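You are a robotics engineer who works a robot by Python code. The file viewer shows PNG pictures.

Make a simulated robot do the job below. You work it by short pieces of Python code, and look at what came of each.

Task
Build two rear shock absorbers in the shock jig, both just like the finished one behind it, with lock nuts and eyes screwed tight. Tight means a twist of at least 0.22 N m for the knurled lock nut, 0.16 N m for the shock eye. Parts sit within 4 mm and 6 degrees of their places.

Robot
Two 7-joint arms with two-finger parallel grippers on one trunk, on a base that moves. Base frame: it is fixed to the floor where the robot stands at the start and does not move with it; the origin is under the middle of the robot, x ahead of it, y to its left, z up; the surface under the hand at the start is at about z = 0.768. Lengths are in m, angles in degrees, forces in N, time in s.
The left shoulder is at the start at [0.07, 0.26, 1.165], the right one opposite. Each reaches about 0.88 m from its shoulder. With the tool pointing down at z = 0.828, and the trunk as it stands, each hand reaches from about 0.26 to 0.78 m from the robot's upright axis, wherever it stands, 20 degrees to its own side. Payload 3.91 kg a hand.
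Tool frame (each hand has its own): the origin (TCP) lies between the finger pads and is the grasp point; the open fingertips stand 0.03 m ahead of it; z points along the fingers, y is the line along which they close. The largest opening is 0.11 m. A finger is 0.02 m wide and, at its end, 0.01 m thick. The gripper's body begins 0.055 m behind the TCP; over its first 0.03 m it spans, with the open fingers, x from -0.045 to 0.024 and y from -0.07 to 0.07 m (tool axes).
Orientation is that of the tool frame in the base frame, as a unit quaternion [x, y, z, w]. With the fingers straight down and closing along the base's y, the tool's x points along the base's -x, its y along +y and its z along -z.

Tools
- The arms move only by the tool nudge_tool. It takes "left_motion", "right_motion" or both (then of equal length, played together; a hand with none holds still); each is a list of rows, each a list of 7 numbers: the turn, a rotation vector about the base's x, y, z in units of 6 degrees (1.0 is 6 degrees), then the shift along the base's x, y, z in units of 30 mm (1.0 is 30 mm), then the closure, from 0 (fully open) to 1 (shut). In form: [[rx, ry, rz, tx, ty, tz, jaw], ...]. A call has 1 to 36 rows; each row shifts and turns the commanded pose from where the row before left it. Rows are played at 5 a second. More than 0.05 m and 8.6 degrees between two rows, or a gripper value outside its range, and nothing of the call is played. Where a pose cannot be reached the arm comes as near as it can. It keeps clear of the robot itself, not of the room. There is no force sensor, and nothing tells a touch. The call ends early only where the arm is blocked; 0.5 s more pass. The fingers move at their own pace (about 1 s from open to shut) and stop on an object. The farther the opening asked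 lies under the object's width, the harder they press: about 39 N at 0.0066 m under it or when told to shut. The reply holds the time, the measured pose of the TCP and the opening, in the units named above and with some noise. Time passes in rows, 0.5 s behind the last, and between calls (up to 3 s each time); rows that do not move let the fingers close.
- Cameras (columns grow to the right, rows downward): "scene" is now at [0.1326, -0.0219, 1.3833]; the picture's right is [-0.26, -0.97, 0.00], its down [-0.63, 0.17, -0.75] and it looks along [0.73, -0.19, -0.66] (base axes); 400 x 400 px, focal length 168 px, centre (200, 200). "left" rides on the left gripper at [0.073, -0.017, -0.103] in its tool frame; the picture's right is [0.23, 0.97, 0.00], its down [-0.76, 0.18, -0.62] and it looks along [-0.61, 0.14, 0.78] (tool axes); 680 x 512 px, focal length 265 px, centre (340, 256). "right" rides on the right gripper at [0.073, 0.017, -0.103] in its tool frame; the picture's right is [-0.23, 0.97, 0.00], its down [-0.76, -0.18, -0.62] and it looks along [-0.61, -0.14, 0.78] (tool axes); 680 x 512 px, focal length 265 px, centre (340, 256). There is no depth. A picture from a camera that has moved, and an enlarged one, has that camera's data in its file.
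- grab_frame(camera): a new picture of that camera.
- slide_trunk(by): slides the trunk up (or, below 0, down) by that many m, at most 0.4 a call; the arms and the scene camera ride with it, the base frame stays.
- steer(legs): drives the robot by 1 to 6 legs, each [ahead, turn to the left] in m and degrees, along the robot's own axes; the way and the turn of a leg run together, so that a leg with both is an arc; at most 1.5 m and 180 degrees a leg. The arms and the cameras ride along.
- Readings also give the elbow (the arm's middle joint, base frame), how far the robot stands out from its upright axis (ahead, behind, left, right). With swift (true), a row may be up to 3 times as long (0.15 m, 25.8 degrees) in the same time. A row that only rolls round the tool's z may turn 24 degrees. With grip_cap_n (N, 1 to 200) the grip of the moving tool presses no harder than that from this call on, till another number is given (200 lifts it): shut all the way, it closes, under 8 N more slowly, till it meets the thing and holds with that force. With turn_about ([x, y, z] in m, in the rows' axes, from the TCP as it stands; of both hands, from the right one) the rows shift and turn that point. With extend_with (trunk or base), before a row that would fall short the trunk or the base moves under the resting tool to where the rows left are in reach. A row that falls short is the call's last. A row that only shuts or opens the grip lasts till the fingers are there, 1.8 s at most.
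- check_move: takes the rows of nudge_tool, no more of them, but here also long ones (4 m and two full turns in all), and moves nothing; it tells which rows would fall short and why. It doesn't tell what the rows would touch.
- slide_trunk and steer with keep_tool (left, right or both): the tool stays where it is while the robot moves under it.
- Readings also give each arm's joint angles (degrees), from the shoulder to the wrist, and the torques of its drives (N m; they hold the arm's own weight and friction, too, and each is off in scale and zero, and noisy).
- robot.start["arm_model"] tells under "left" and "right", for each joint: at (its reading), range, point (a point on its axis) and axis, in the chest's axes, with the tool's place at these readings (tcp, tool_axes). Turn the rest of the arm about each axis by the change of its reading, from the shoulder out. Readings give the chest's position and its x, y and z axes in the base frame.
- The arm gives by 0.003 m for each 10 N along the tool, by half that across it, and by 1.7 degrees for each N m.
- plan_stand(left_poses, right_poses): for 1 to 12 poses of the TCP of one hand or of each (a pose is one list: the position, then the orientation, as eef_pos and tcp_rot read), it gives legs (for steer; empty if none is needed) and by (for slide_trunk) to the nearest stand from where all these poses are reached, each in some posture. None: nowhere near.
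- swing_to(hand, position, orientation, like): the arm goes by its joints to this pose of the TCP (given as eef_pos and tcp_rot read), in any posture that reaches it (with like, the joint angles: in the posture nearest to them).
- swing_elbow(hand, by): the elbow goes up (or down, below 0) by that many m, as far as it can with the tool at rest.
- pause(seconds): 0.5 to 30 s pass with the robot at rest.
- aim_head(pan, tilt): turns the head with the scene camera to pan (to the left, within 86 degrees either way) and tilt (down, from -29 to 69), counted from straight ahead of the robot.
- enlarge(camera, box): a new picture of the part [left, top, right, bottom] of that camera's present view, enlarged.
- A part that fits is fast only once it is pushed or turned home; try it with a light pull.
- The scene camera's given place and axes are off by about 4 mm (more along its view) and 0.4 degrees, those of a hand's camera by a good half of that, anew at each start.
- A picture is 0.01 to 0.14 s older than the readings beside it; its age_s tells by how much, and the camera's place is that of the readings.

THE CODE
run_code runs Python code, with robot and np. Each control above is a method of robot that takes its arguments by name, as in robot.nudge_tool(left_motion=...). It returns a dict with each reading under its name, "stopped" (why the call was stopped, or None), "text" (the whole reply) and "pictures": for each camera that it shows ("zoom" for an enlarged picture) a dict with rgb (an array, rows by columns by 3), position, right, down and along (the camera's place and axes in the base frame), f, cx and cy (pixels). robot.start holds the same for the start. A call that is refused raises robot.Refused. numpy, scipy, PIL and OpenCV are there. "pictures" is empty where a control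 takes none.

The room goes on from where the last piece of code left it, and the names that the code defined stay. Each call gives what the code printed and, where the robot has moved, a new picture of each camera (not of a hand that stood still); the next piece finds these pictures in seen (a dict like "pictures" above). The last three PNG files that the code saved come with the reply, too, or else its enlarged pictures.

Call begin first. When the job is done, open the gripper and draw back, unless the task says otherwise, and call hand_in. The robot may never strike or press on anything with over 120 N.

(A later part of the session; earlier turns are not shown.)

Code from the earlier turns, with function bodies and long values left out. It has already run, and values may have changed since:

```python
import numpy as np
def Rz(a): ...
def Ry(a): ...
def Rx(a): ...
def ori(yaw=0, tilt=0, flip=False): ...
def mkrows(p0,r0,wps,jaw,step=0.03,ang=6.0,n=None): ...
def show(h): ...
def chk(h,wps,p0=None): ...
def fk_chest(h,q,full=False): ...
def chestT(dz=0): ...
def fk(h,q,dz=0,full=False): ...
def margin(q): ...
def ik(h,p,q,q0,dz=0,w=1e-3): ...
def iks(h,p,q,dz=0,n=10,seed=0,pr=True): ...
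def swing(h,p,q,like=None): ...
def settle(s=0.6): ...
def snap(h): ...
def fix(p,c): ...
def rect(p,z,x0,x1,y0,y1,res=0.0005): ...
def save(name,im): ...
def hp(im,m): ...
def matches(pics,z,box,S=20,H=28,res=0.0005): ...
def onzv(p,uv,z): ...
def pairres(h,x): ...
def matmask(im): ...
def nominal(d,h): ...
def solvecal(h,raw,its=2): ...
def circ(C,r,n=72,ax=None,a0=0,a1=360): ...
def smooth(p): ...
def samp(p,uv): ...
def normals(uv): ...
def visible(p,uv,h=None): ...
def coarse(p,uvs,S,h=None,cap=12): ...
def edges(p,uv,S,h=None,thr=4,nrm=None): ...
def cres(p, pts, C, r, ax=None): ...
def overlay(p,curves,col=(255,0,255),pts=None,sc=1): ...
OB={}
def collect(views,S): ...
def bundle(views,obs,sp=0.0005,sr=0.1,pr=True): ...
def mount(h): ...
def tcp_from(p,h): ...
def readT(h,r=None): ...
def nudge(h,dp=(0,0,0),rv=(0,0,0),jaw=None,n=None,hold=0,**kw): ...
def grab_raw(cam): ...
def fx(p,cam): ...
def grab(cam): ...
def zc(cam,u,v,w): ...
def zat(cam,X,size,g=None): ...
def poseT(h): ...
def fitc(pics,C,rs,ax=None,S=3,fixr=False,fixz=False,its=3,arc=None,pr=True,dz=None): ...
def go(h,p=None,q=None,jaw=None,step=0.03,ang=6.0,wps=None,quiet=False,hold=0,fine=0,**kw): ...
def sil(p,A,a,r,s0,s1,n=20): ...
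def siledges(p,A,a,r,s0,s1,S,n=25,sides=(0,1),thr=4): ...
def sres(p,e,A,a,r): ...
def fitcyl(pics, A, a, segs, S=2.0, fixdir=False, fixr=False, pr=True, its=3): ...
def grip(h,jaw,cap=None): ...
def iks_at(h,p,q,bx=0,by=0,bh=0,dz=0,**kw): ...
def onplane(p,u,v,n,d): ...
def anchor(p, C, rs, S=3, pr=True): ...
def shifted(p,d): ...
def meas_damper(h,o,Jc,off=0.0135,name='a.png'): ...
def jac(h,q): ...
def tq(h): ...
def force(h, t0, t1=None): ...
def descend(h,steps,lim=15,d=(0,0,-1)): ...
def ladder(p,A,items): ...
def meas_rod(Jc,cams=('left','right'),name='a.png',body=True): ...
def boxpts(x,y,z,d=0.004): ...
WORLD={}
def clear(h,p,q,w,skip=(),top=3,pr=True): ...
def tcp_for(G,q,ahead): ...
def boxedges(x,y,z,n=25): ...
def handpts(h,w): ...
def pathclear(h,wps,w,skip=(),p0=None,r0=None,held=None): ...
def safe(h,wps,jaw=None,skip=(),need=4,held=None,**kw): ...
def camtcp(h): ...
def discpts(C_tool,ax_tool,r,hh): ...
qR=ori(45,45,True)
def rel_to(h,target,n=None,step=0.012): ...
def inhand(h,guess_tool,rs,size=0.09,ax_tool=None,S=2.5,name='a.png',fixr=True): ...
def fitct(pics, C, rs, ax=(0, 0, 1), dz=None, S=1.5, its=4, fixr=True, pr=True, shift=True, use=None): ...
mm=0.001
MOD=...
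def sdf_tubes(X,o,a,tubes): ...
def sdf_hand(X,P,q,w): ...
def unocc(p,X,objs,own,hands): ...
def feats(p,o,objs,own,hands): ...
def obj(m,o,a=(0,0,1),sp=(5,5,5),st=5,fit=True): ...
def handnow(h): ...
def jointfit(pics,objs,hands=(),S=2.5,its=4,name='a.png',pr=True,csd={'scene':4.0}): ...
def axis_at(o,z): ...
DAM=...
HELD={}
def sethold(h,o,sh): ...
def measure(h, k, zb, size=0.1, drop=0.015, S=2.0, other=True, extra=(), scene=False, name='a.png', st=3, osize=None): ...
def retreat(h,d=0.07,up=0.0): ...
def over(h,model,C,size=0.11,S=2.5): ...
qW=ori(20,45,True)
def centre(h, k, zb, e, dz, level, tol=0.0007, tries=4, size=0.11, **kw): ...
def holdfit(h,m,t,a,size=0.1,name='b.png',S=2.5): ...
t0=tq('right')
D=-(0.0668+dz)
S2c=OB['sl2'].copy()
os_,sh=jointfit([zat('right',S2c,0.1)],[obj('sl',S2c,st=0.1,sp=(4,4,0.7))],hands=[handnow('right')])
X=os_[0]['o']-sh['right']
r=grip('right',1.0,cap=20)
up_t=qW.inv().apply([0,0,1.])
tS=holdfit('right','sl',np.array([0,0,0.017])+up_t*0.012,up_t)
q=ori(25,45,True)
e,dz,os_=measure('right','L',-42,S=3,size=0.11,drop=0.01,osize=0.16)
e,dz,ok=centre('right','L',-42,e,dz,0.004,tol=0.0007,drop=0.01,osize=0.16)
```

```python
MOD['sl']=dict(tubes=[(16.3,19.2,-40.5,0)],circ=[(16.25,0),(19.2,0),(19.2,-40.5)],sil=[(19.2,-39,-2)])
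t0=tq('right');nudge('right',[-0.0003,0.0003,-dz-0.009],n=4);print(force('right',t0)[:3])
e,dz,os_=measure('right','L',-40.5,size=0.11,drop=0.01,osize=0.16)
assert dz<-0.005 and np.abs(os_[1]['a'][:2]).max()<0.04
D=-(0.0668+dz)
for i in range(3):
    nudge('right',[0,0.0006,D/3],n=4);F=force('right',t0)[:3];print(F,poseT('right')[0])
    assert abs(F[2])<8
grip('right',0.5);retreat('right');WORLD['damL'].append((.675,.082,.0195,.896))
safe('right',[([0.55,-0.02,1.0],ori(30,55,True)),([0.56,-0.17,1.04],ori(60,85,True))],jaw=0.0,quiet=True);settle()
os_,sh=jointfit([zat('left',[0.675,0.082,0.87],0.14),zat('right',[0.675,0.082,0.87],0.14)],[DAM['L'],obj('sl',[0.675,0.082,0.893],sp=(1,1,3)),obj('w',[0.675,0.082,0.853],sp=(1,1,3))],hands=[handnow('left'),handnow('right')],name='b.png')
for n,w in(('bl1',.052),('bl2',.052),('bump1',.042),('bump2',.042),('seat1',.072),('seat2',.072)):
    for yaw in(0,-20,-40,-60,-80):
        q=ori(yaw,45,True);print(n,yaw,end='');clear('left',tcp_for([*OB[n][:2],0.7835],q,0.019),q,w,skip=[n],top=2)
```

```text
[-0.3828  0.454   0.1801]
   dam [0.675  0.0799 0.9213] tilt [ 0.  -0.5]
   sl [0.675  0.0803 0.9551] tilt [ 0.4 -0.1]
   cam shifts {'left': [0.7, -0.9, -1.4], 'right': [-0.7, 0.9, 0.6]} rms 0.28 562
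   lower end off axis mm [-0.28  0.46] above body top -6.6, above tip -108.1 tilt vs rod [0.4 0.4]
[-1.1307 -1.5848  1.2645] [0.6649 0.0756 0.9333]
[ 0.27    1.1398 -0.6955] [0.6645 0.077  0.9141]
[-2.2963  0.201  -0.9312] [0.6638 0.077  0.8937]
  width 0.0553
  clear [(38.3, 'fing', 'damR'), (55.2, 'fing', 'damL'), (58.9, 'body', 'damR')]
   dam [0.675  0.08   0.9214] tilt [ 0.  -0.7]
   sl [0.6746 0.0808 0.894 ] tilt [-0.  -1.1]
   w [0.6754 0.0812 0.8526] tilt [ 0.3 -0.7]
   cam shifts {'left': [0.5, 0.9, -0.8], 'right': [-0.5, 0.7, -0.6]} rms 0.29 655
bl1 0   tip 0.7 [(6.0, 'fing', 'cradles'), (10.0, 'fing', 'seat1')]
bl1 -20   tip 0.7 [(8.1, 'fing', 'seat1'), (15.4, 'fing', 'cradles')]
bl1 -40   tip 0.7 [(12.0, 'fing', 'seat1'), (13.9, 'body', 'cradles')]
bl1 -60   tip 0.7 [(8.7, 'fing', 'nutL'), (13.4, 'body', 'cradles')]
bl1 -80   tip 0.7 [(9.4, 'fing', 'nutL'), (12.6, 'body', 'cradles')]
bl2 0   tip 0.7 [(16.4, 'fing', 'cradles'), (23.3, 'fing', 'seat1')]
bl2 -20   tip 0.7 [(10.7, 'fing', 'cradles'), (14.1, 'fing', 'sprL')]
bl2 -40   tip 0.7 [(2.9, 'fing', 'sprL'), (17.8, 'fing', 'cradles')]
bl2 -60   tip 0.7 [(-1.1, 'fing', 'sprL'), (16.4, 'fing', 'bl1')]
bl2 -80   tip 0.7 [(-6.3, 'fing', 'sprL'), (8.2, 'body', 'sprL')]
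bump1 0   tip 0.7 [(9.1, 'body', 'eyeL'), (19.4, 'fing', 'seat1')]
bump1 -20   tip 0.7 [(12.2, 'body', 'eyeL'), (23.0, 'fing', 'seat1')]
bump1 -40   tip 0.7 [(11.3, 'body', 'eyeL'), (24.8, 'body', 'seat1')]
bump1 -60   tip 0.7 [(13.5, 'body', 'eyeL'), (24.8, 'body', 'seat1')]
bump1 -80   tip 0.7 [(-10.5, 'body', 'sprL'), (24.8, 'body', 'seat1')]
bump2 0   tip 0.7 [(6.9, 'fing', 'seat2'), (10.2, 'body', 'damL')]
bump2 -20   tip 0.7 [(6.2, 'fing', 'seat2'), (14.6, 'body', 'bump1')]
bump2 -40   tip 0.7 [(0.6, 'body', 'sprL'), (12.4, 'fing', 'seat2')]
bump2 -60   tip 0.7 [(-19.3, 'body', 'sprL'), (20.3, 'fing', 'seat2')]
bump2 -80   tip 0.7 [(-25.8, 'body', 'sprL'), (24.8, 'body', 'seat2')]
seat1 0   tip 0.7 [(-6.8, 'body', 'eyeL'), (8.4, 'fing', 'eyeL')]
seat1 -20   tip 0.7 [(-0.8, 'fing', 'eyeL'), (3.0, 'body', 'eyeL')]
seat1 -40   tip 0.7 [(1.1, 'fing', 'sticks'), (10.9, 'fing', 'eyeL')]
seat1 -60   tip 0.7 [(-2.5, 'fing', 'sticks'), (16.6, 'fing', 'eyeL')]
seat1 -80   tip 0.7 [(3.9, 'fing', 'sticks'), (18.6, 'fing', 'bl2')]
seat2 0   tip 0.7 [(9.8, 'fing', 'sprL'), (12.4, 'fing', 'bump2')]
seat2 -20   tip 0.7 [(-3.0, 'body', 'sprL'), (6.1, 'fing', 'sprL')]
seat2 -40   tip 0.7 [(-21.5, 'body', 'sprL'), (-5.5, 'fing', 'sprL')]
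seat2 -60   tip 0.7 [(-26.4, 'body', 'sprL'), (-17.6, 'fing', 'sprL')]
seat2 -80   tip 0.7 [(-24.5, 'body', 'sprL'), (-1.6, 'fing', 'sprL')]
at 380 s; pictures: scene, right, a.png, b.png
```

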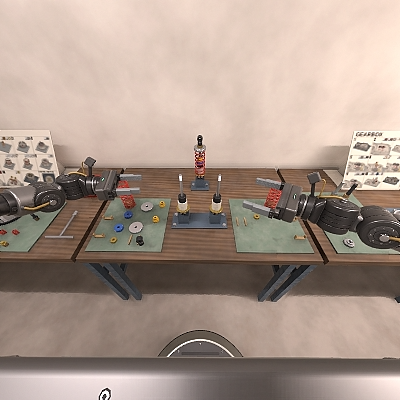

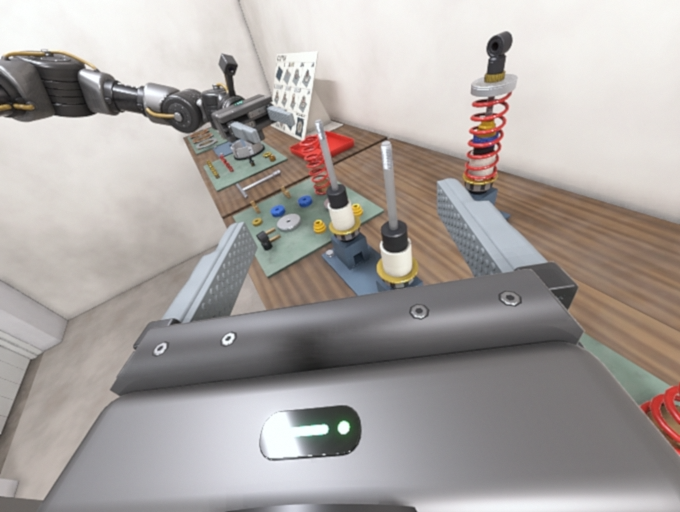

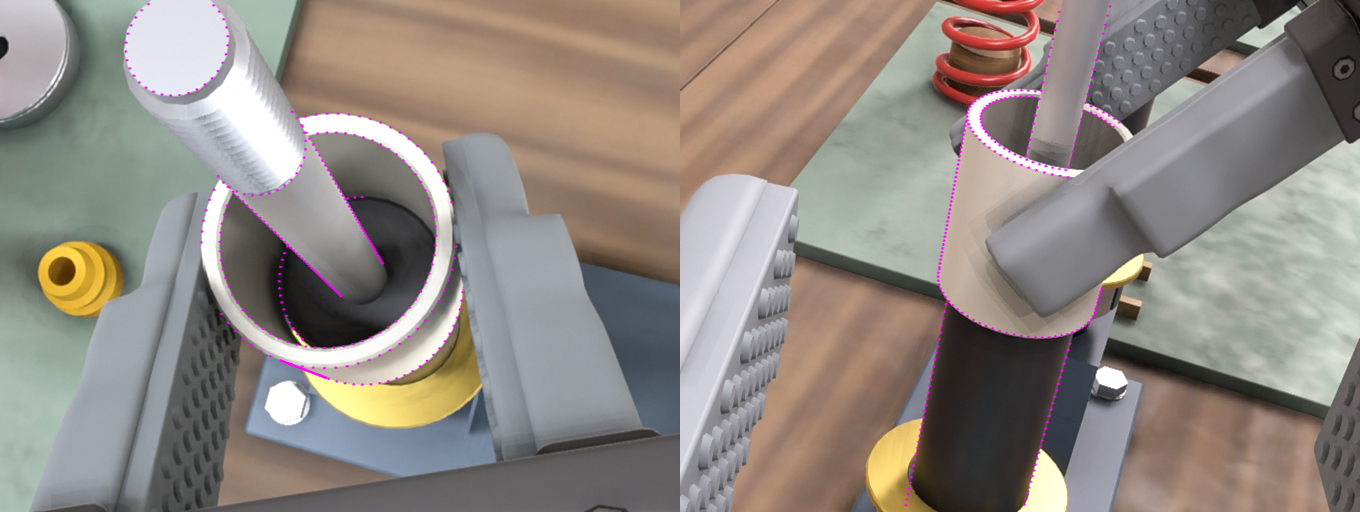

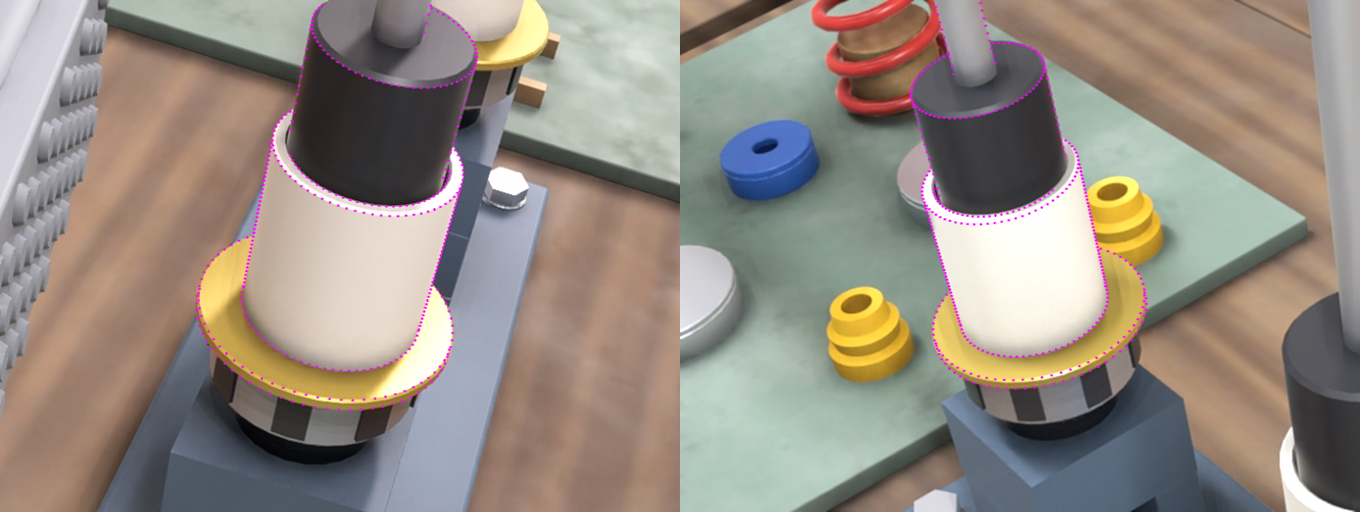

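```python
MOD['bl']=dict(tubes=[(5.3,18.3,-3,0),(16.2,18.3,-12,-3)],circ=[(5.4,0),(18.2,0),(18.3,-12)],sil=[(18.3,-11,-1)])
C=OB['bl1'].copy();qB=ori(-35,45,True)
safe('left',[([0.60,0.34,1.0],ori(-45,55,True)),(tcp_for(C+[0,0,0.05],qB,0.019),qB)],jaw=0.53);settle()
zz=zat('left',C,0.08);print(fitc([zz],C,[0.0054,0.0183],fixz=True))
os_,sh=jointfit([zz,zat('scene',C,0.1)][:1],[obj('bl',C,st=0.1,sp=(4,4,0.7))],hands=[handnow('left')]);X=os_[0]['o']-sh['left']
pathclear('left',[(tcp_for([X[0],X[1],0.7835],qB,0.019),qB)],0.052,skip=['bl1'])
```

```text
clear [(34.9, 'fing', 'bl1'), (40.5, 'fing', 'cradles'), (40.8, 'fing', 'seat1')]
  err mm [ 0.2 -1.5 -0.7] deg [ 0.07 -0.18  0.05]
left p [0.6111 0.3698 0.8416] z [ 0.582 -0.404 -0.706] y [-0.573 -0.82  -0.003] w 0.0519 q [91.4, 67.2, -123.4, 108.3, -13.4, -8.7, -94.4] t 383.4
fit [0.6215 0.3625 0.7789] [10.52 37.38] n 142 med 0.22
(array([0.6215, 0.3625, 0.7789]), [np.float64(0.005259584227650429), np.float64(0.018690523503337404)])
   bl [0.6212 0.363  0.7803] tilt [-0.  0.]
   cam shifts {'left': [0.0, 0.0, -2.3]} rms 0.46 151
  clear [(9.9, 'fing', 'seat1'), (16.6, 'body', 'cradles'), (19.4, 'fing', 'nutL')]
at 384 s; pictures: scene, left, a.png
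```

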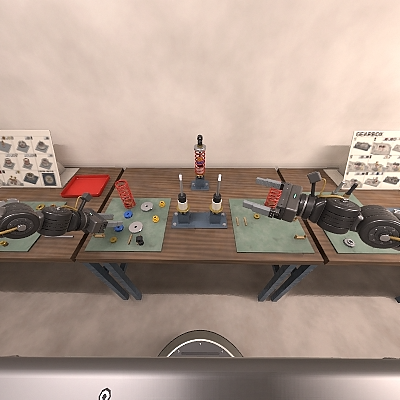

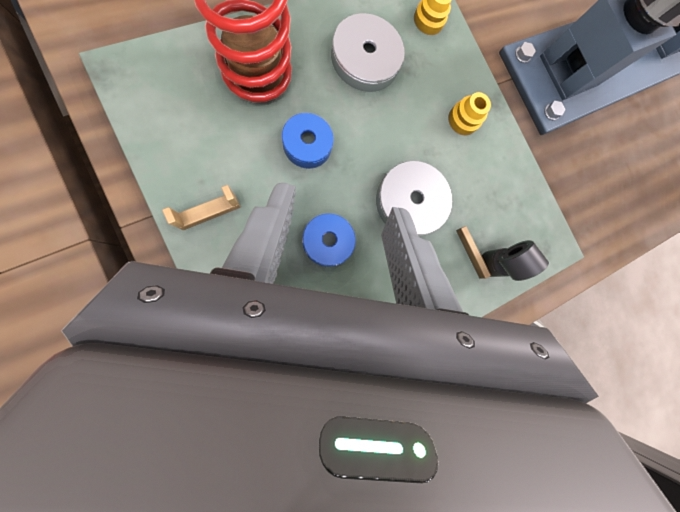

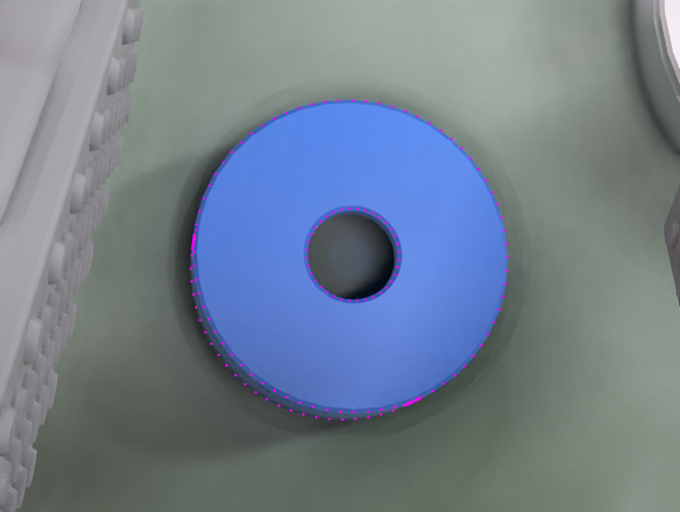

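```python
MOD['bl']=dict(tubes=[(5.25,18.6,-3,0),(16.2,18.6,-11,-3)],circ=[(5.25,-0.4),(18.6,-0.4),(18.6,-11)],sil=[(18.6,-10,-1)])
safe('right',[([0.64,-0.21,1.02],ori(78,88,True))],quiet=True)
rel_to('left',tcp_for([0.6215,0.3625,0.783],qB,0.019));show('left')
r=grip('left',1.0,cap=20)
assert 0.034<r['left_grip_width']<0.04
nudge('left',[0,0,0.05],n=4);del WORLD['bl1'];settle()
up_t=qB.inv().apply([0,0,1.]);tB=holdfit('left','bl',np.array([0,0,0.019])-up_t*0.004,up_t,size=0.08)
q=ori(-25,45,True)
safe('left',[([0.58,0.22,1.08],q),([0.60,-0.02,1.08],q),(axis_at(DAM['R'],1.048)-q.apply(tB),q)],held=discpts(tB-up_t*.0055,up_t,.019,.011));settle()
e,dz,os_=measure('left','R',-3,S=3,size=0.09,drop=0.025,osize=0.14)
```

```text
clear [(74.8, 'wrist', 'sprR'), (76.3, 'body', 'sprR'), (202.6, 'body', 'mat')]
left p [0.6098 0.3701 0.7962] z [ 0.581 -0.404 -0.706] y [-0.573 -0.82  -0.002] w 0.0521 q [81.7, 65.2, -120.3, 103.8, -7.9, -8.6, -98.4] t 386.5
  width 0.036
   bl [0.6228 0.363  0.8292] tilt [ 0.6 -3. ]
   cam shifts {'left': [-0.1, 0.1, -0.0]} rms 0.36 114
   in hand mm [-1.61  0.45 22.2 ]
  clear [(17.7, 'fing', 'damR'), (17.8, 'held', 'damR'), (54.7, 'fing', 'seat1')]
  err mm [-1.6 -0.8 -1. ] deg [ 0.09 -0.13 -0.17]
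left p [ 0.6613 -0.0553  1.0639] z [ 0.642 -0.3   -0.706] y [-0.425 -0.905 -0.002] w 0.036 q [116.9, 1.9, -107.7, 98.2, -55.5, -18.7, -18.4] t 394.5
   dam [ 0.6746 -0.0604  0.9214] tilt [ 0.2 -0.7]
   bl [ 0.674  -0.0607  1.0461] tilt [ 0.2 -1.6]
   cam shifts {'left': [0.5, 0.8, -1.2], 'right': [-0.4, -0.8, -0.2]} rms 0.33 351
   lower end off axis mm [-1.14  1.33] above body top 121.6, above tip 20.1 tilt vs rod [-0.1 -0.8]
at 395 s; pictures: scene, right, left, b.png, a.png
```

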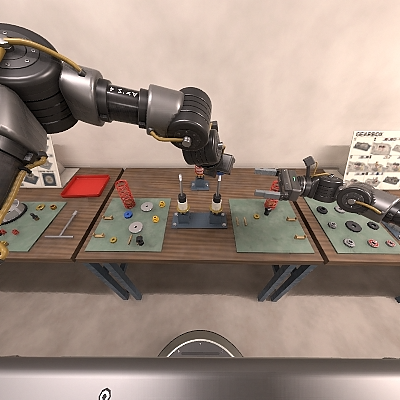

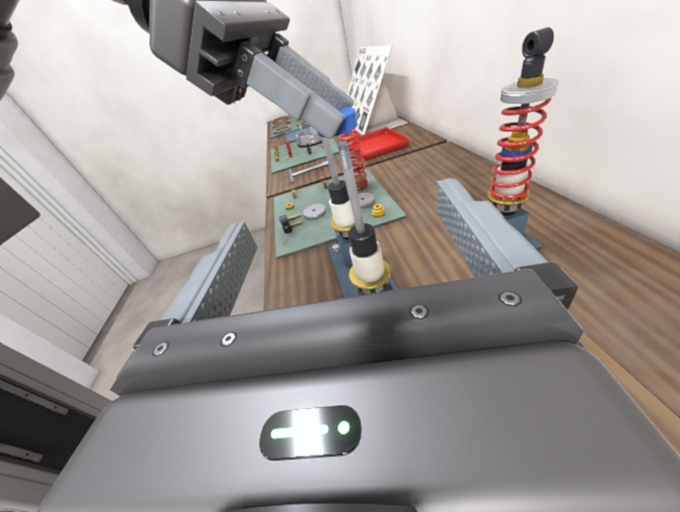

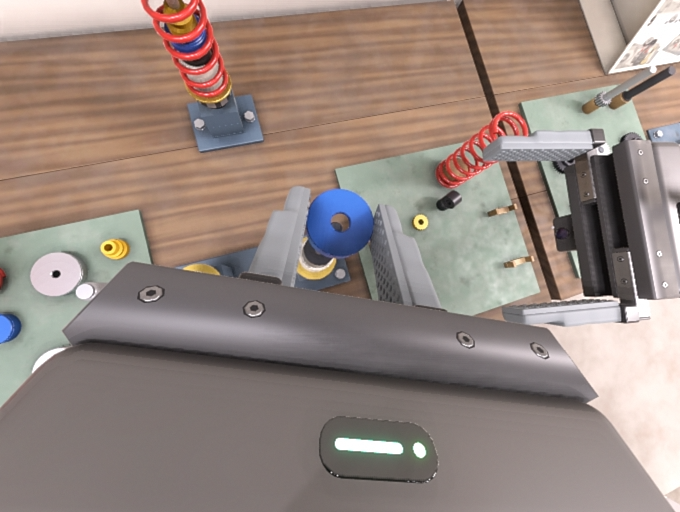

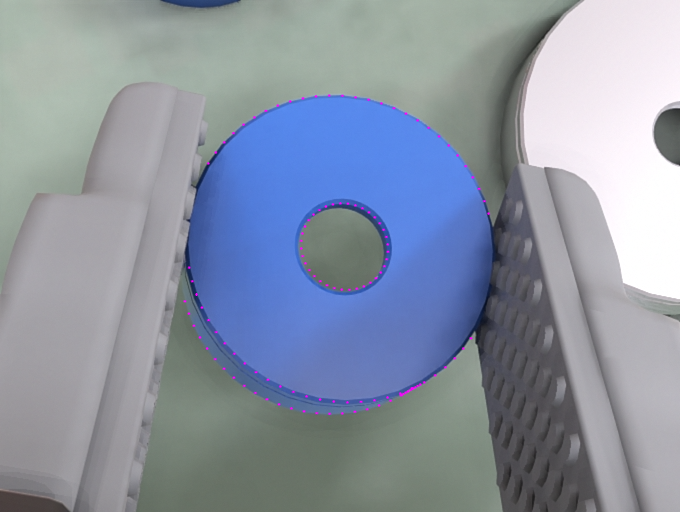

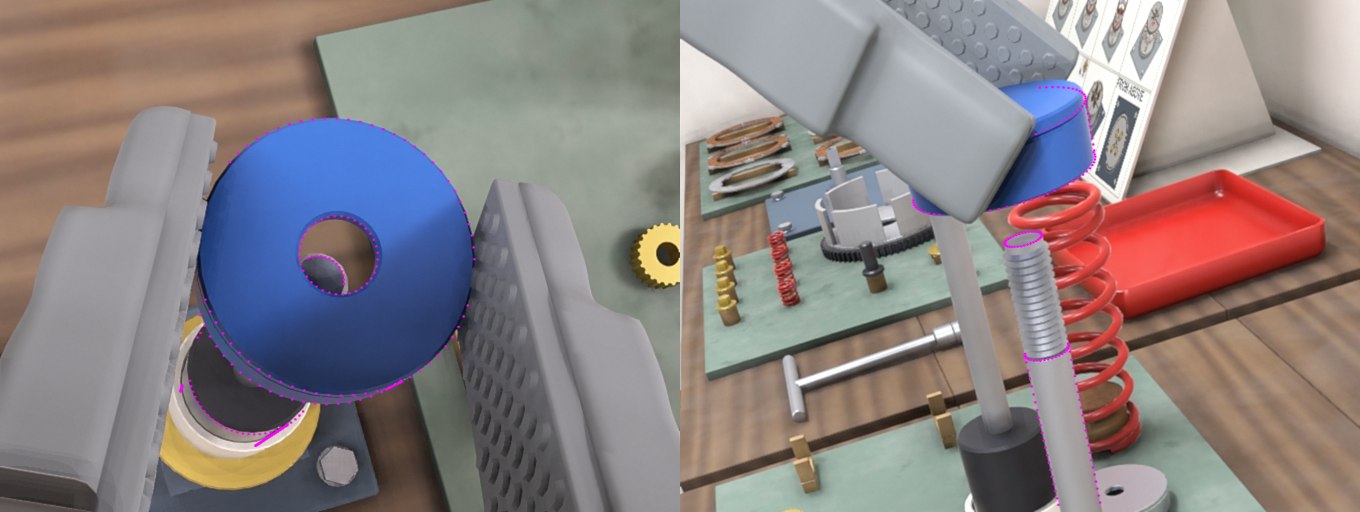

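```python
MOD['bl']=dict(tubes=[(5.25,18.6,-2.3,0),(16.2,18.6,-13,-2.3)],circ=[(5.25,-0.5),(18.55,-0.5),(18.6,-2.3),(18.6,-13)],sil=[(18.6,-12,-3)])
HELD['left']['t']=HELD['left']['t']+HELD['left']['a']*0.002
e,dz,os_=measure('left','R',-2.3,S=1,size=0.08,drop=0.025,osize=0.14)
e,dz,ok=centre('left','R',-2.3,e,dz,0.1015+0.004,tol=0.0005,size=0.08,drop=0.025,osize=0.14,S=1.5)
```

```text
dam [ 0.6749 -0.0604  0.9212] tilt [ 0.1 -1. ]
   bl [ 0.6739 -0.0608  1.0473] tilt [0.8 0.3]
   cam shifts {'left': [0.3, 0.7, -0.0], 'right': [-0.3, -0.7, -0.6]} rms 0.3 370
   lower end off axis mm [-1.22  1.7 ] above body top 123.8, above tip 22.3 tilt vs rod [0.7 1.3]
   dam [ 0.6757 -0.06    0.9212] tilt [ 0.1 -1. ]
   bl [ 0.6764 -0.0609  1.0307] tilt [ 0.6 -0. ]
   cam shifts {'left': [-0.4, 0.6, -0.4], 'right': [0.4, -0.7, -0.3]} rms 0.3 391
   lower end off axis mm [0.45 1.02] above body top 107.2, above tip 5.7 tilt vs rod [0.5 1. ]
   dam [ 0.6753 -0.0607  0.9213] tilt [ 0.2 -0.9]
   bl [ 0.6759 -0.0626  1.0297] tilt [ 0.3 -0.4]
   cam shifts {'left': [-0.0, 1.0, -0.7], 'right': [0.0, -1.0, -0.4]} rms 0.31 373
   lower end off axis mm [ 0.32 -0.17] above body top 106.1, above tip 4.6 tilt vs rod [0.2 0.5]
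at 399 s; pictures: scene, left, a.png
```

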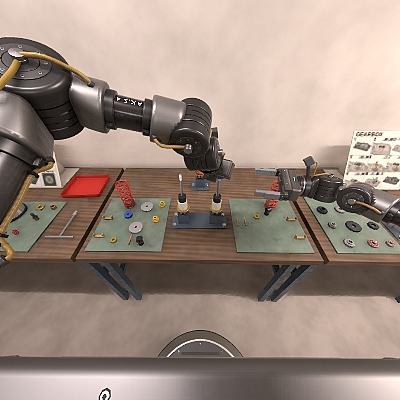

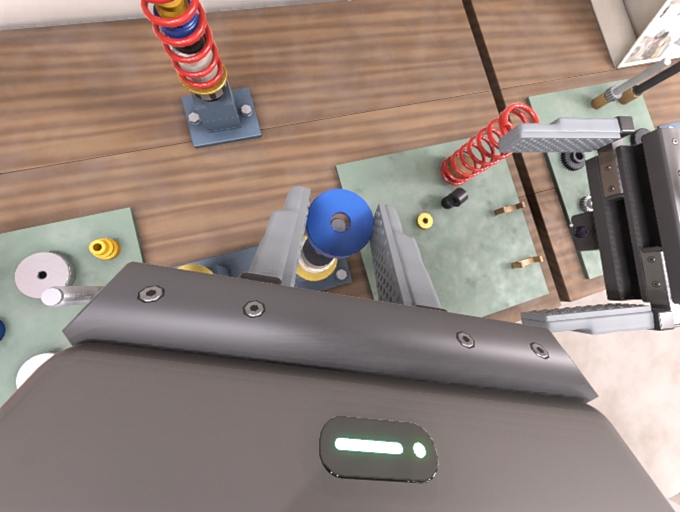

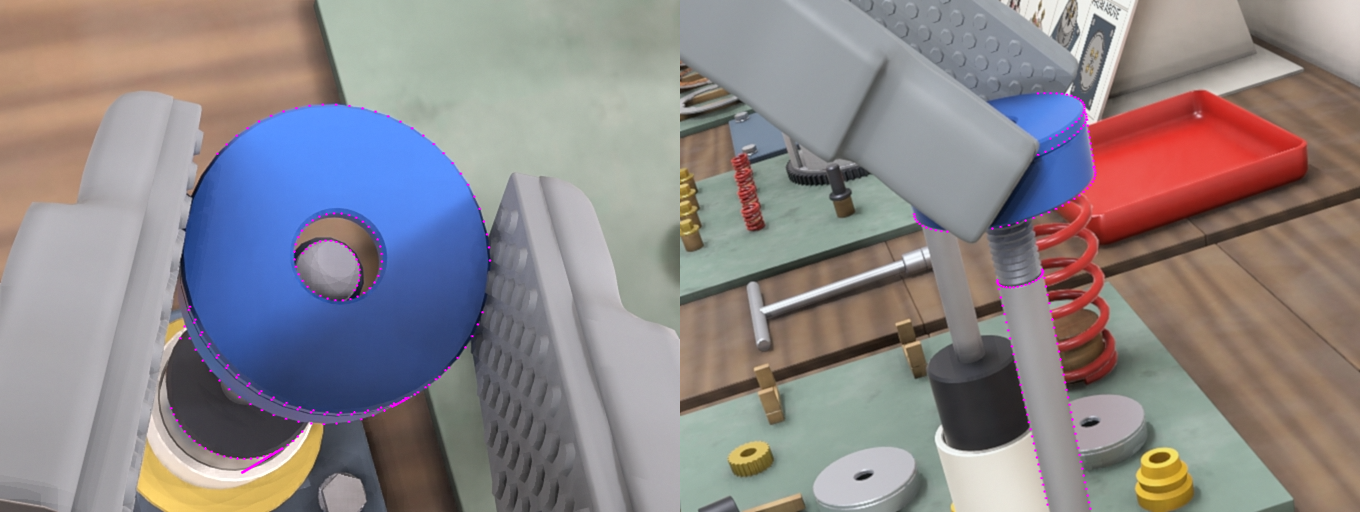

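```python
t0=tq('left');nudge('left',[-0.0002,0.0002,-0.011],n=5);print(force('left',t0)[:3])
e,dz,os_=measure('left','R',-2.3,S=1.5,size=0.08,drop=0.025,osize=0.14)
```

```text
[ 0.2201 -0.5612 -0.9837]
   dam [ 0.6758 -0.0602  0.9211] tilt [ 0.1 -1. ]
   bl [ 0.6764 -0.0623  1.0189] tilt [ 0.7 -0.4]
   cam shifts {'left': [-0.6, 0.1, 0.4], 'right': [0.6, -0.1, -0.7]} rms 0.31 410
   lower end off axis mm [ 0.38 -0.42] above body top 95.6, above tip -5.9 tilt vs rod [0.6 0.7]
at 401 s; pictures: scene, left, a.png
```

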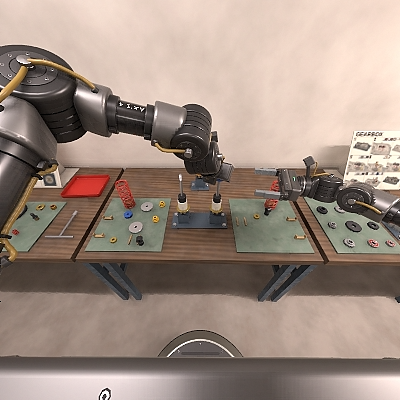

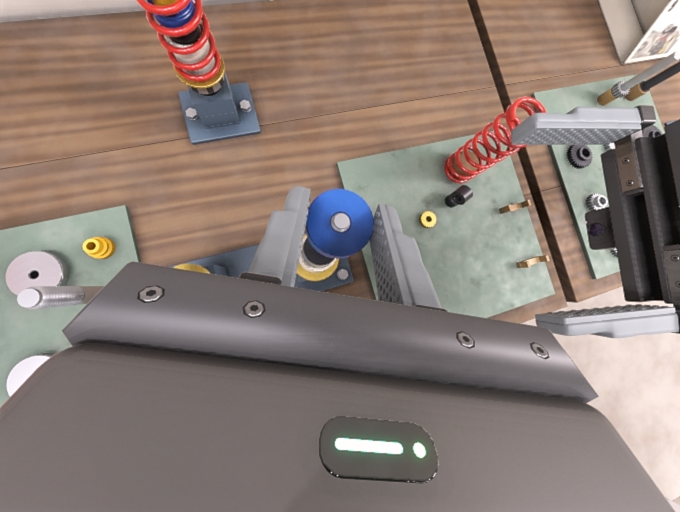

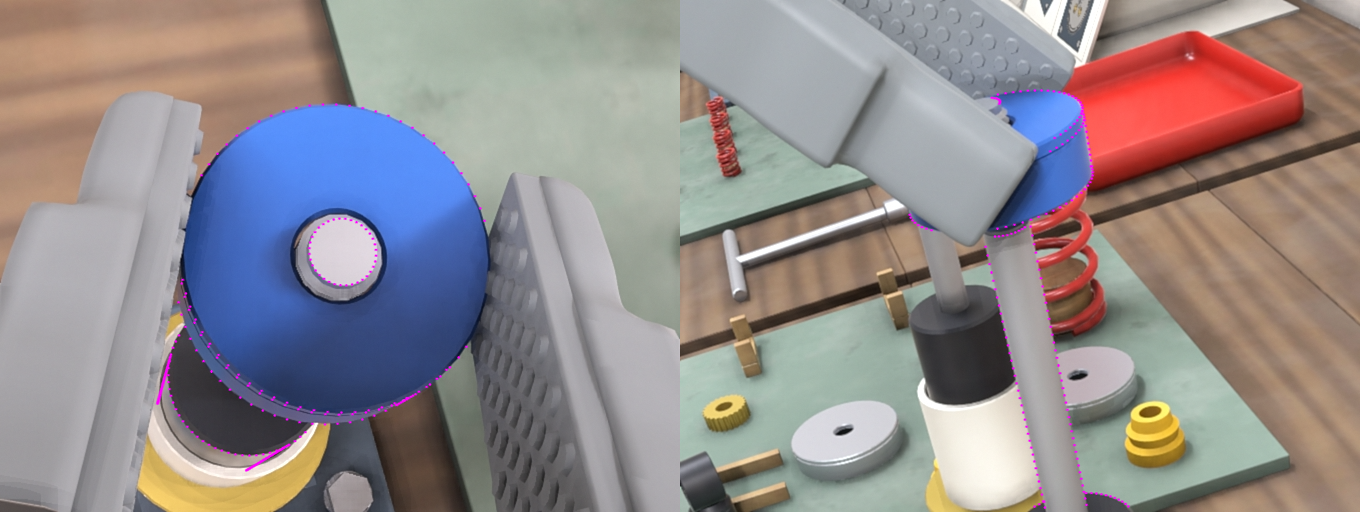

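```python
t0=tq('left');D=-(dz-0.016)
for i in range(3):
    nudge('left',[-0.0002,0.0009,D/3],n=5);F=force('left',t0)[:3];print(F,poseT('left')[0])
    assert abs(F[2])<8
e,dz,os_=measure('left','R',-2.3,S=1.5,size=0.08,drop=0.01,osize=0.12)
```

```text
[-1.9058  1.0715  0.3656] [ 0.6621 -0.0544  1.0083]
[-1.3098  1.8912  1.1241] [ 0.6628 -0.0531  0.9829]
[-2.7642  1.0537  1.1771] [ 0.6622 -0.0541  0.955 ]
   dam [ 0.6752 -0.0601  0.9213] tilt [-0.1 -0.5]
   bl [ 0.6746 -0.0599  0.9382] tilt [-0.1 -0.5]
   cam shifts {'left': [-0.2, -0.1, -0.2], 'right': [0.3, 0.1, -0.8]} rms 0.27 324
   lower end off axis mm [-0.57  0.37] above body top 14.6, above tip -86.9 tilt vs rod [-0.1  0. ]
at 405 s; pictures: scene, left, a.png
```

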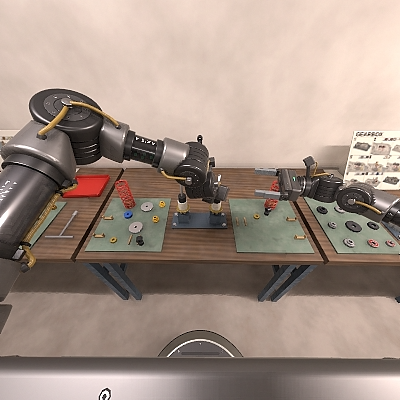

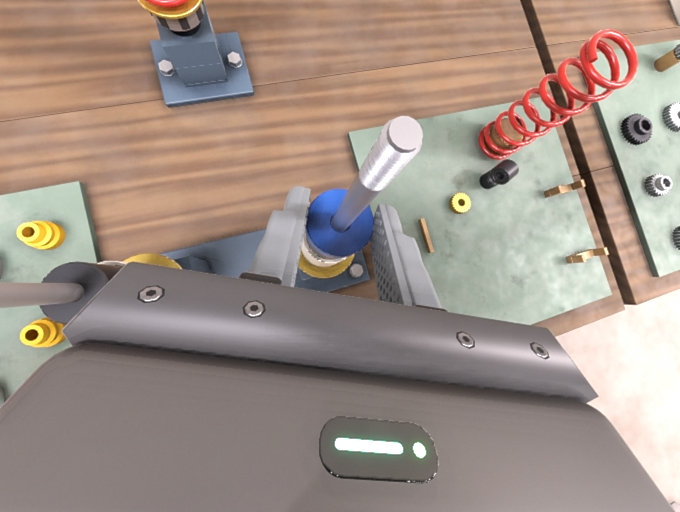

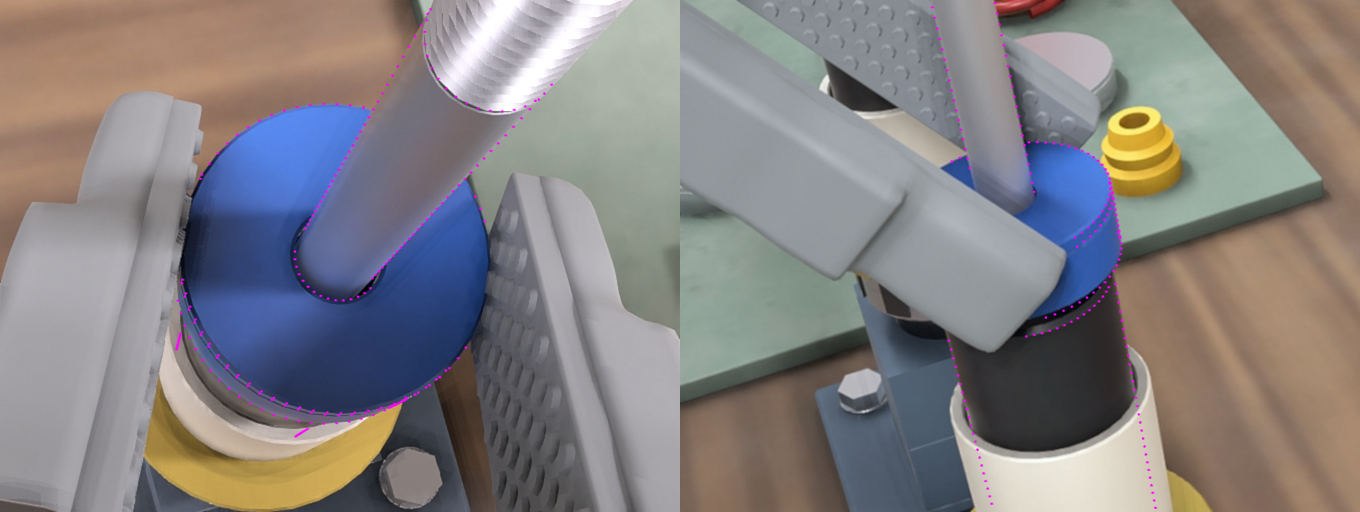

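```python
MOD['dam']=dict(tubes=[(0,15.75,-100,-1),(0,14.7,-1,0),(0,4.9,0,101),(0,19.4,-68,-27.5),(0,27.6,-71.5,-68.5),(0,23.3,-88,-71)],circ=[(15.75,-1),(4.9,77.5),(3.9,101.5)],sil=[(15.75,-26,-3),(4.9,2,76)])
nudge('left',[0.0004,-0.0002,-0.006],n=2)
descend('left',[0.004,0.003,0.003],lim=7)
e,dz,os_=measure('left','R',-2.3,S=1.5,size=0.08,drop=0.01,osize=0.12)
```

```text
cmd 4.0 moved [-0.2  0.1 -5.4] z 0.9439 F [0. 0. 0.] w 0.036
 cmd 7.0 moved [ 0.4  0.  -8.3] z 0.9410 F [ 0.2 -0.1  0.1] w 0.036
 cmd 10.0 moved [ 0.6  0.1 -8.4] z 0.9409 F [-0.3 -0.9 -4.4] w 0.036
   dam [ 0.6759 -0.0601  0.9213] tilt [ 0.2 -0.6]
   bl [ 0.6759 -0.0598  0.9245] tilt [0.4 0. ]
   cam shifts {'left': [-0.6, 0.4, -0.5], 'right': [0.6, -0.4, -0.3]} rms 0.3 303
   lower end off axis mm [0.04 0.31] above body top 0.9, above tip -100.6 tilt vs rod [0.2 0.7]
at 407 s; pictures: scene, left, a.png
```

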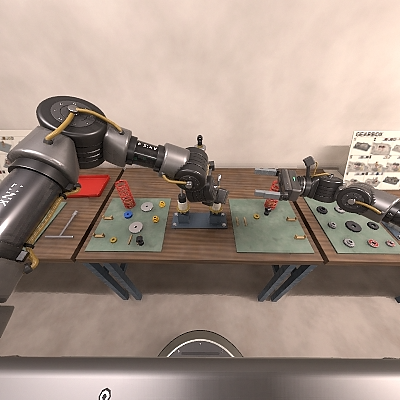

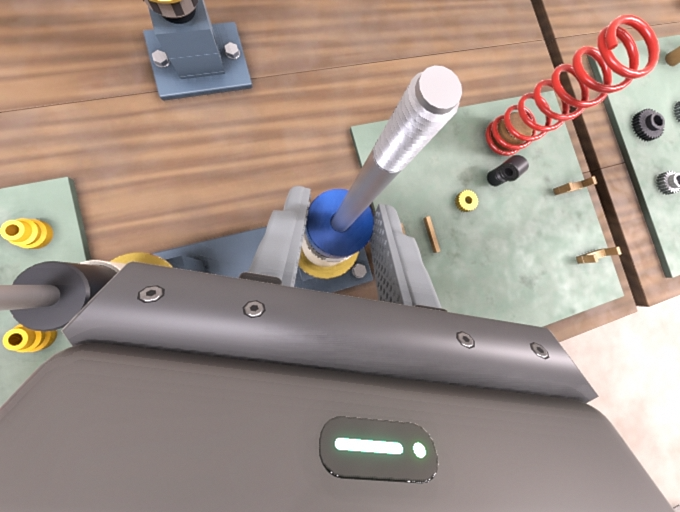

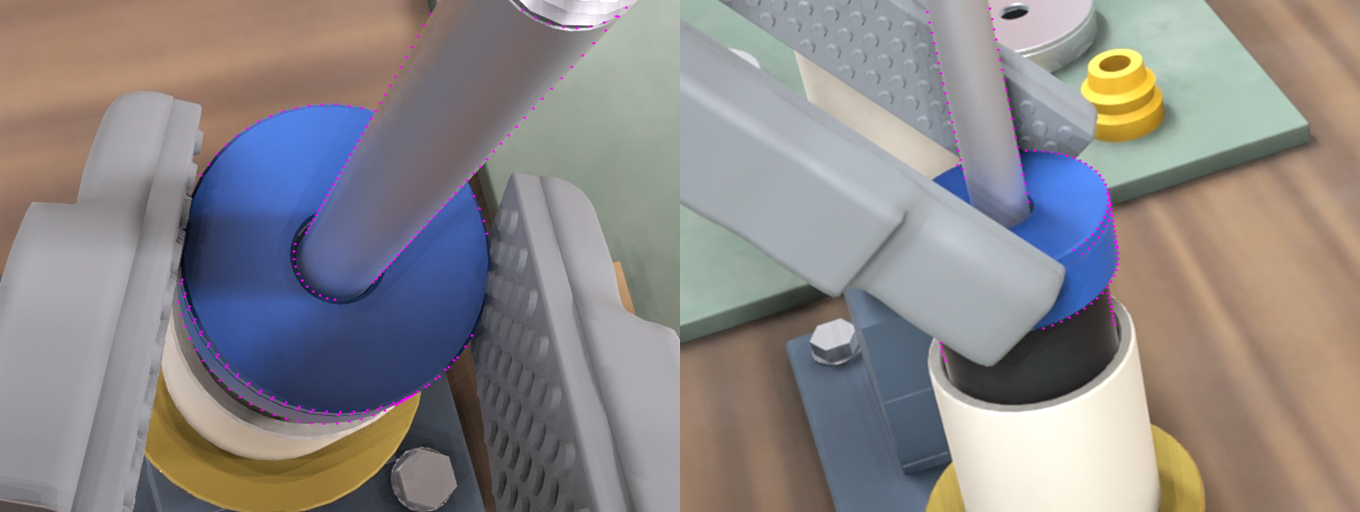

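```python
nudge('left',[0,0,0.001],n=1);grip('left',0.5);retreat('left');WORLD['damR'].append((.675,-.058,.019,.925))
C=OB['bump1'].copy();qB=ori(-35,45,True)
safe('left',[([0.56,0.02,1.02],ori(-25,45,True)),([0.56,0.22,1.0],qB),([0.64,0.23,0.92],qB),(tcp_for(C+[0,0,0.04],qB,0.019),qB)],jaw=0.6);settle()
zz=zat('left',C,0.06);z2=zat('right',C-[0,0,.01],0.06);z3=zat('scene',C-[0,0,.01],0.06)
print(fitc([zz],C,[0.0052,0.009],fixz=True))
save('a.png',np.hstack([zz['rgb'],z2['rgb']]))
pathclear('left',[(tcp_for([C[0],C[1],0.783],qB,0.019),qB)],0.044,skip=['bump1'])
```

```text
width 0.0551
  clear [(25.6, 'fing', 'bump1'), (41.0, 'body', 'eyeL'), (47.6, 'fing', 'damR')]
  err mm [ 1.8 -0.8  0.2] deg [ 0.26 -0.33  0.14]
left p [0.6607 0.2172 0.842 ] z [ 0.584 -0.401 -0.706] y [-0.572 -0.821 -0.007] w 0.0443 q [85.0, 46.6, -112.8, 106.9, -20.0, -24.3, -81.3] t 413.8
fit [0.6703 0.2094 0.7884] [10.7  17.95] n 141 med 0.08
(array([0.6703, 0.2094, 0.7884]), [np.float64(0.005351745310608447), np.float64(0.008973326200059285)])
  clear [(8.8, 'body', 'eyeL'), (24.3, 'body', 'seat1'), (28.7, 'fing', 'seat1')]
at 414 s; pictures: scene, left, a.png
```

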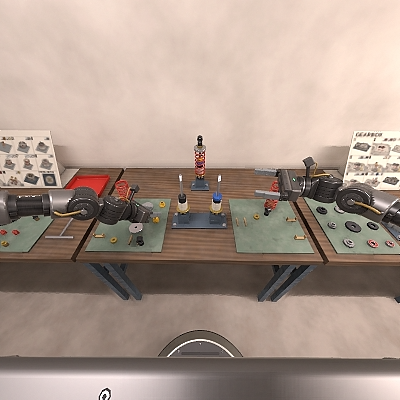

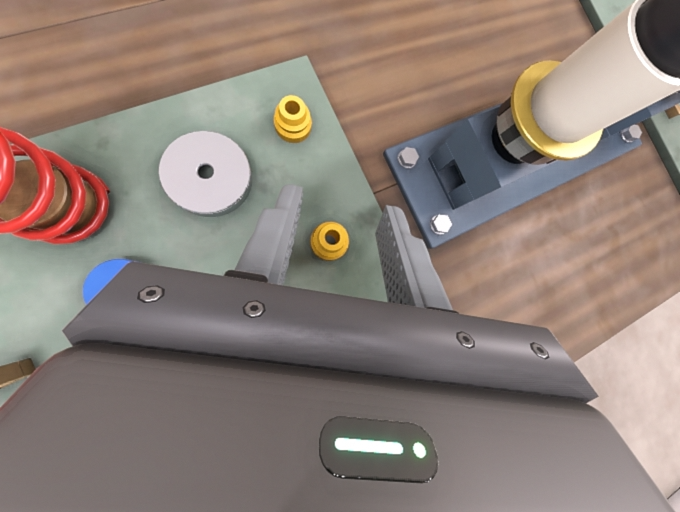

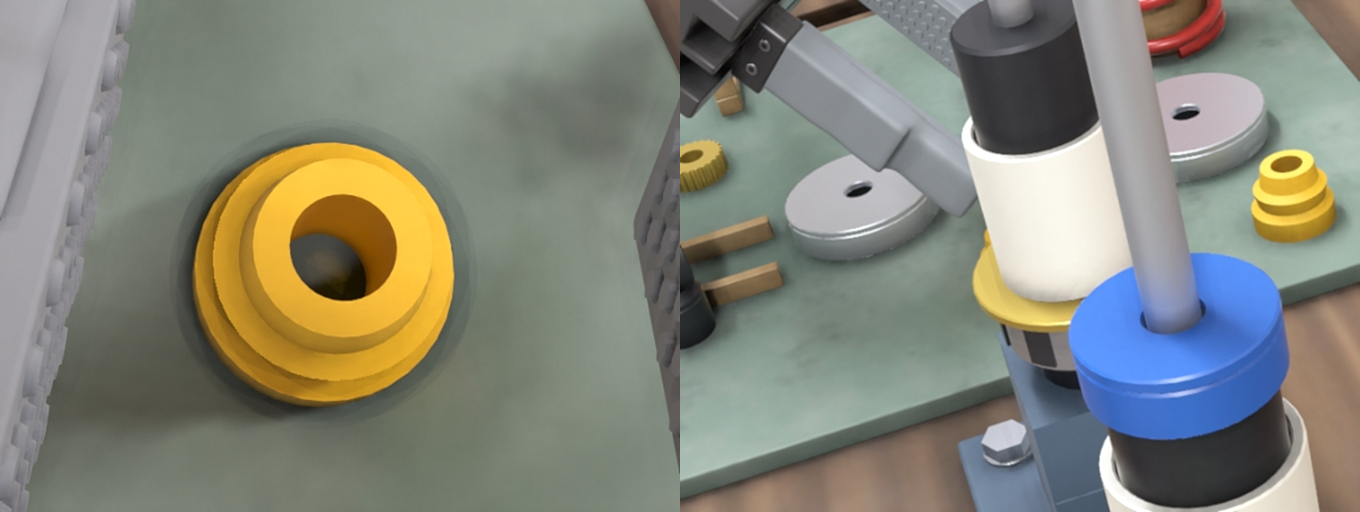

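```python
MOD['bump']=dict(tubes=[(5.35,9.0,-6,0),(5.35,11,-14,-6),(5.35,13.8,-22,-15)],circ=[(5.35,0),(8.97,0),(12.4,-8.7),(13.9,-15),(13.9,-22)],sil=[(13.9,-21.5,-15.5)])
rel_to('left',tcp_for([0.6703,0.2094,0.782],qB,0.019));show('left')
r=grip('left',1.0,cap=15)
assert 0.02<r['left_grip_width']<0.032
nudge('left',[0,0,0.05],n=4);del WORLD['bump1'];settle()
up_t=qB.inv().apply([0,0,1.]);tB=holdfit('left','bump',np.array([0,0,0.019])+up_t*0.0064,up_t,size=0.07)
q=ori(-25,45,True)
safe('left',[([0.60,0.22,0.95],qB),([0.58,0.20,1.08],q),([0.60,-0.02,1.08],q),(axis_at(DAM['R'],1.06)-q.apply(tB),q)],held=discpts(tB-up_t*.011,up_t,.014,.022));settle()
e,dz,os_=measure('left','R',-22,S=2.5,size=0.08,drop=0.02,osize=0.12)
```

```text
left p [0.6588 0.2173 0.7973] z [ 0.584 -0.401 -0.706] y [-0.572 -0.82  -0.008] w 0.0443 q [78.8, 45.1, -113.4, 102.7, -13.9, -24.5, -86.4] t 415.5
  width 0.0277
   bump [0.6673 0.21   0.8401] tilt [-0.1  0.5]
   cam shifts {'left': [0.0, -0.0, -0.1]} rms 0.25 245
   in hand mm [ 4.93 -0.02 13.71]
  clear [(15.9, 'held', 'damR'), (16.4, 'fing', 'damR'), (54.9, 'body', 'eyeL')]
  err mm [ 2.1 -0.2 -1.4] deg [-0.1  -0.07  0.01]
left p [ 0.6665 -0.0563  1.0648] z [ 0.642 -0.3   -0.706] y [-0.422 -0.906  0.001] w 0.0276 q [116.0, 2.1, -106.6, 97.0, -56.2, -18.8, -19.6] t 423.4
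   dam [ 0.6727 -0.0588  0.9212] tilt [ 1.8 -0.8]
   bump [ 0.6782 -0.0612  1.0583] tilt [0.  0.6]
   cam shifts {'left': [0.2, 0.5, -0.4], 'right': [0.1, -0.7, -0.2]} rms 0.29 462
   lower end off axis mm [ 1.96 -1.11] above body top 115.1, above tip 13.6 tilt vs rod [-1.7  1.4]
at 424 s; pictures: scene, left, b.png, a.png
```

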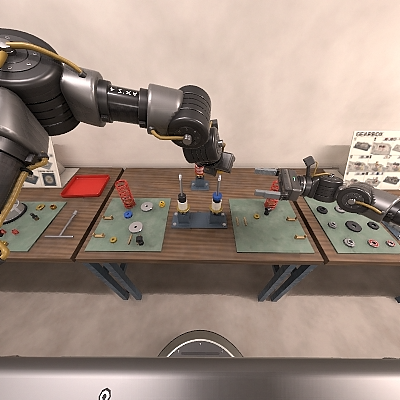

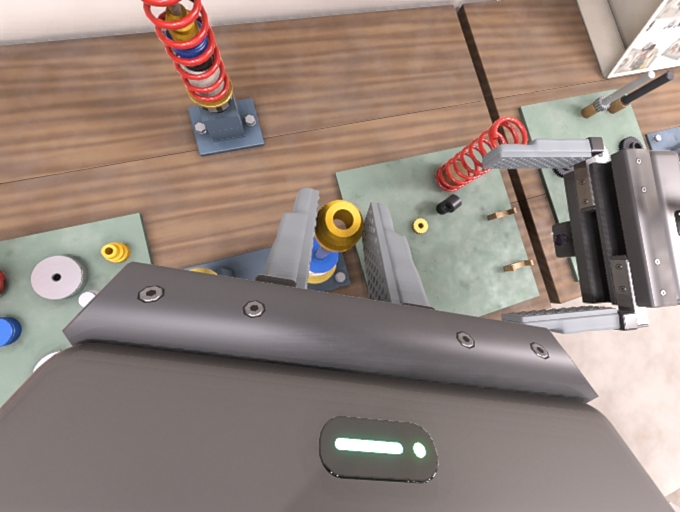

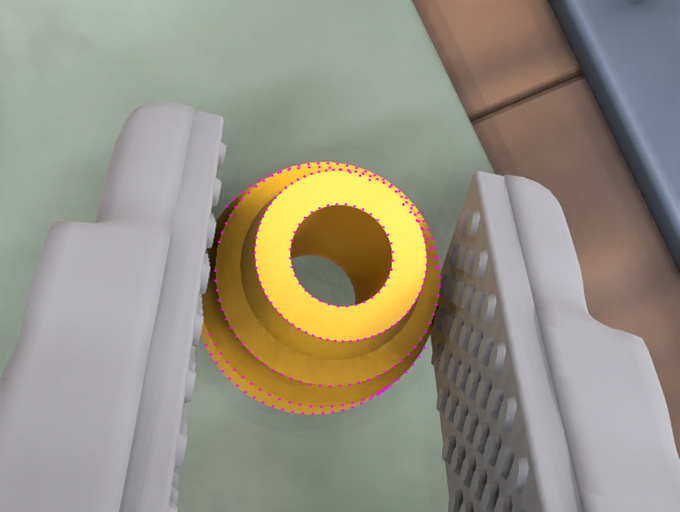

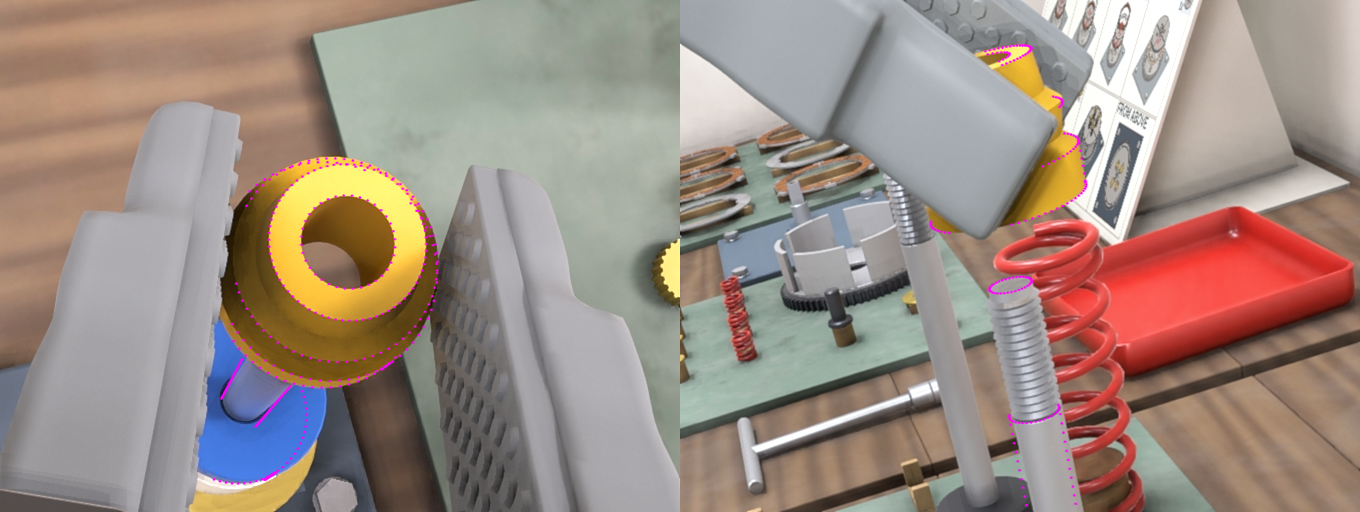

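```python
MOD['dam']['sil']=[(15.75,-26,-3),(4.9,2,76),(4.7,80,99)]
MOD['damc']=dict(tubes=MOD['dam']['tubes']+[(0,18.6,-10,3.1)],circ=[(18.55,2.6),(18.6,-9.9),(4.9,77.5),(3.9,101.5)],sil=[(15.75,-26,-13),(4.9,6,76),(4.7,80,99),(19.2,-66,-30)])
def measure(h,k,zb,size=0.1,drop=0.015,S=2.0,other=True,extra=(),scene=False,name='a.png',st=3,osize=None,low=None):
    o='left' if h=='right' else 'right';H=HELD[h];P,q=camtcp(h);C=P+q.apply(H['t']);a=q.apply(H['a'])
    pics=[zat(h,C+a*zb*mm*0.3,size)]
    if other:
        pics.append(zat(o,C+a*zb*mm*0.5-[0,0,drop],osize or size*1.2))
        if low is None and C[2]>0.99: low=0.94
        if low: pics.append(zat(o,axis_at(DAM[k],low),0.16))
    if scene: pics.append(zat('scene',C+a*zb*mm*0.5-[0,0,drop],0.12))
    os_,sh=jointfit(pics,[DAM[k],obj(H['m'],C,a,st=st)]+list(extra),hands=[handnow(h)],S=S,name=name)
    sethold(h,os_[1],sh);DAM[k]['o'][:2]=os_[0]['o'][:2];DAM[k]['a']=os_[0]['a']
    B=os_[1]['o']+os_[1]['a']*zb*mm;e=B-axis_at(os_[0],B[2]);dz=B[2]-os_[0]['o'][2]
    print('   lower end off axis mm',(e[:2]*1000).round(2),'above body top %.1f, above tip %.1f'%(dz*1000,dz*1000-101.5),'tilt vs rod',np.degrees(os_[1]['a']-os_[0]['a'])[:2].round(1))
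    return e,dz,os_
DAM['R']=obj('damc',[0.6757,-0.060,0.921],[0.002,-0.01,1],sp=(2,2,0.5),st=0.7)
e,dz,os_=measure('left','R',-22,S=2.0,size=0.08,drop=0.02,osize=0.12)
```

```text
damc [ 0.6752 -0.0609  0.9214] tilt [ 0.1 -0.7]
   bump [ 0.6781 -0.0611  1.0579] tilt [0.1 0.6]
   cam shifts {'left': [0.0, 0.7, -0.5], 'right': [0.1, -0.5, -0.6]} rms 0.28 845
   lower end off axis mm [2.77 0.87] above body top 114.5, above tip 13.0 tilt vs rod [0.  1.3]
at 424 s; pictures: none, as the robot has not moved
```

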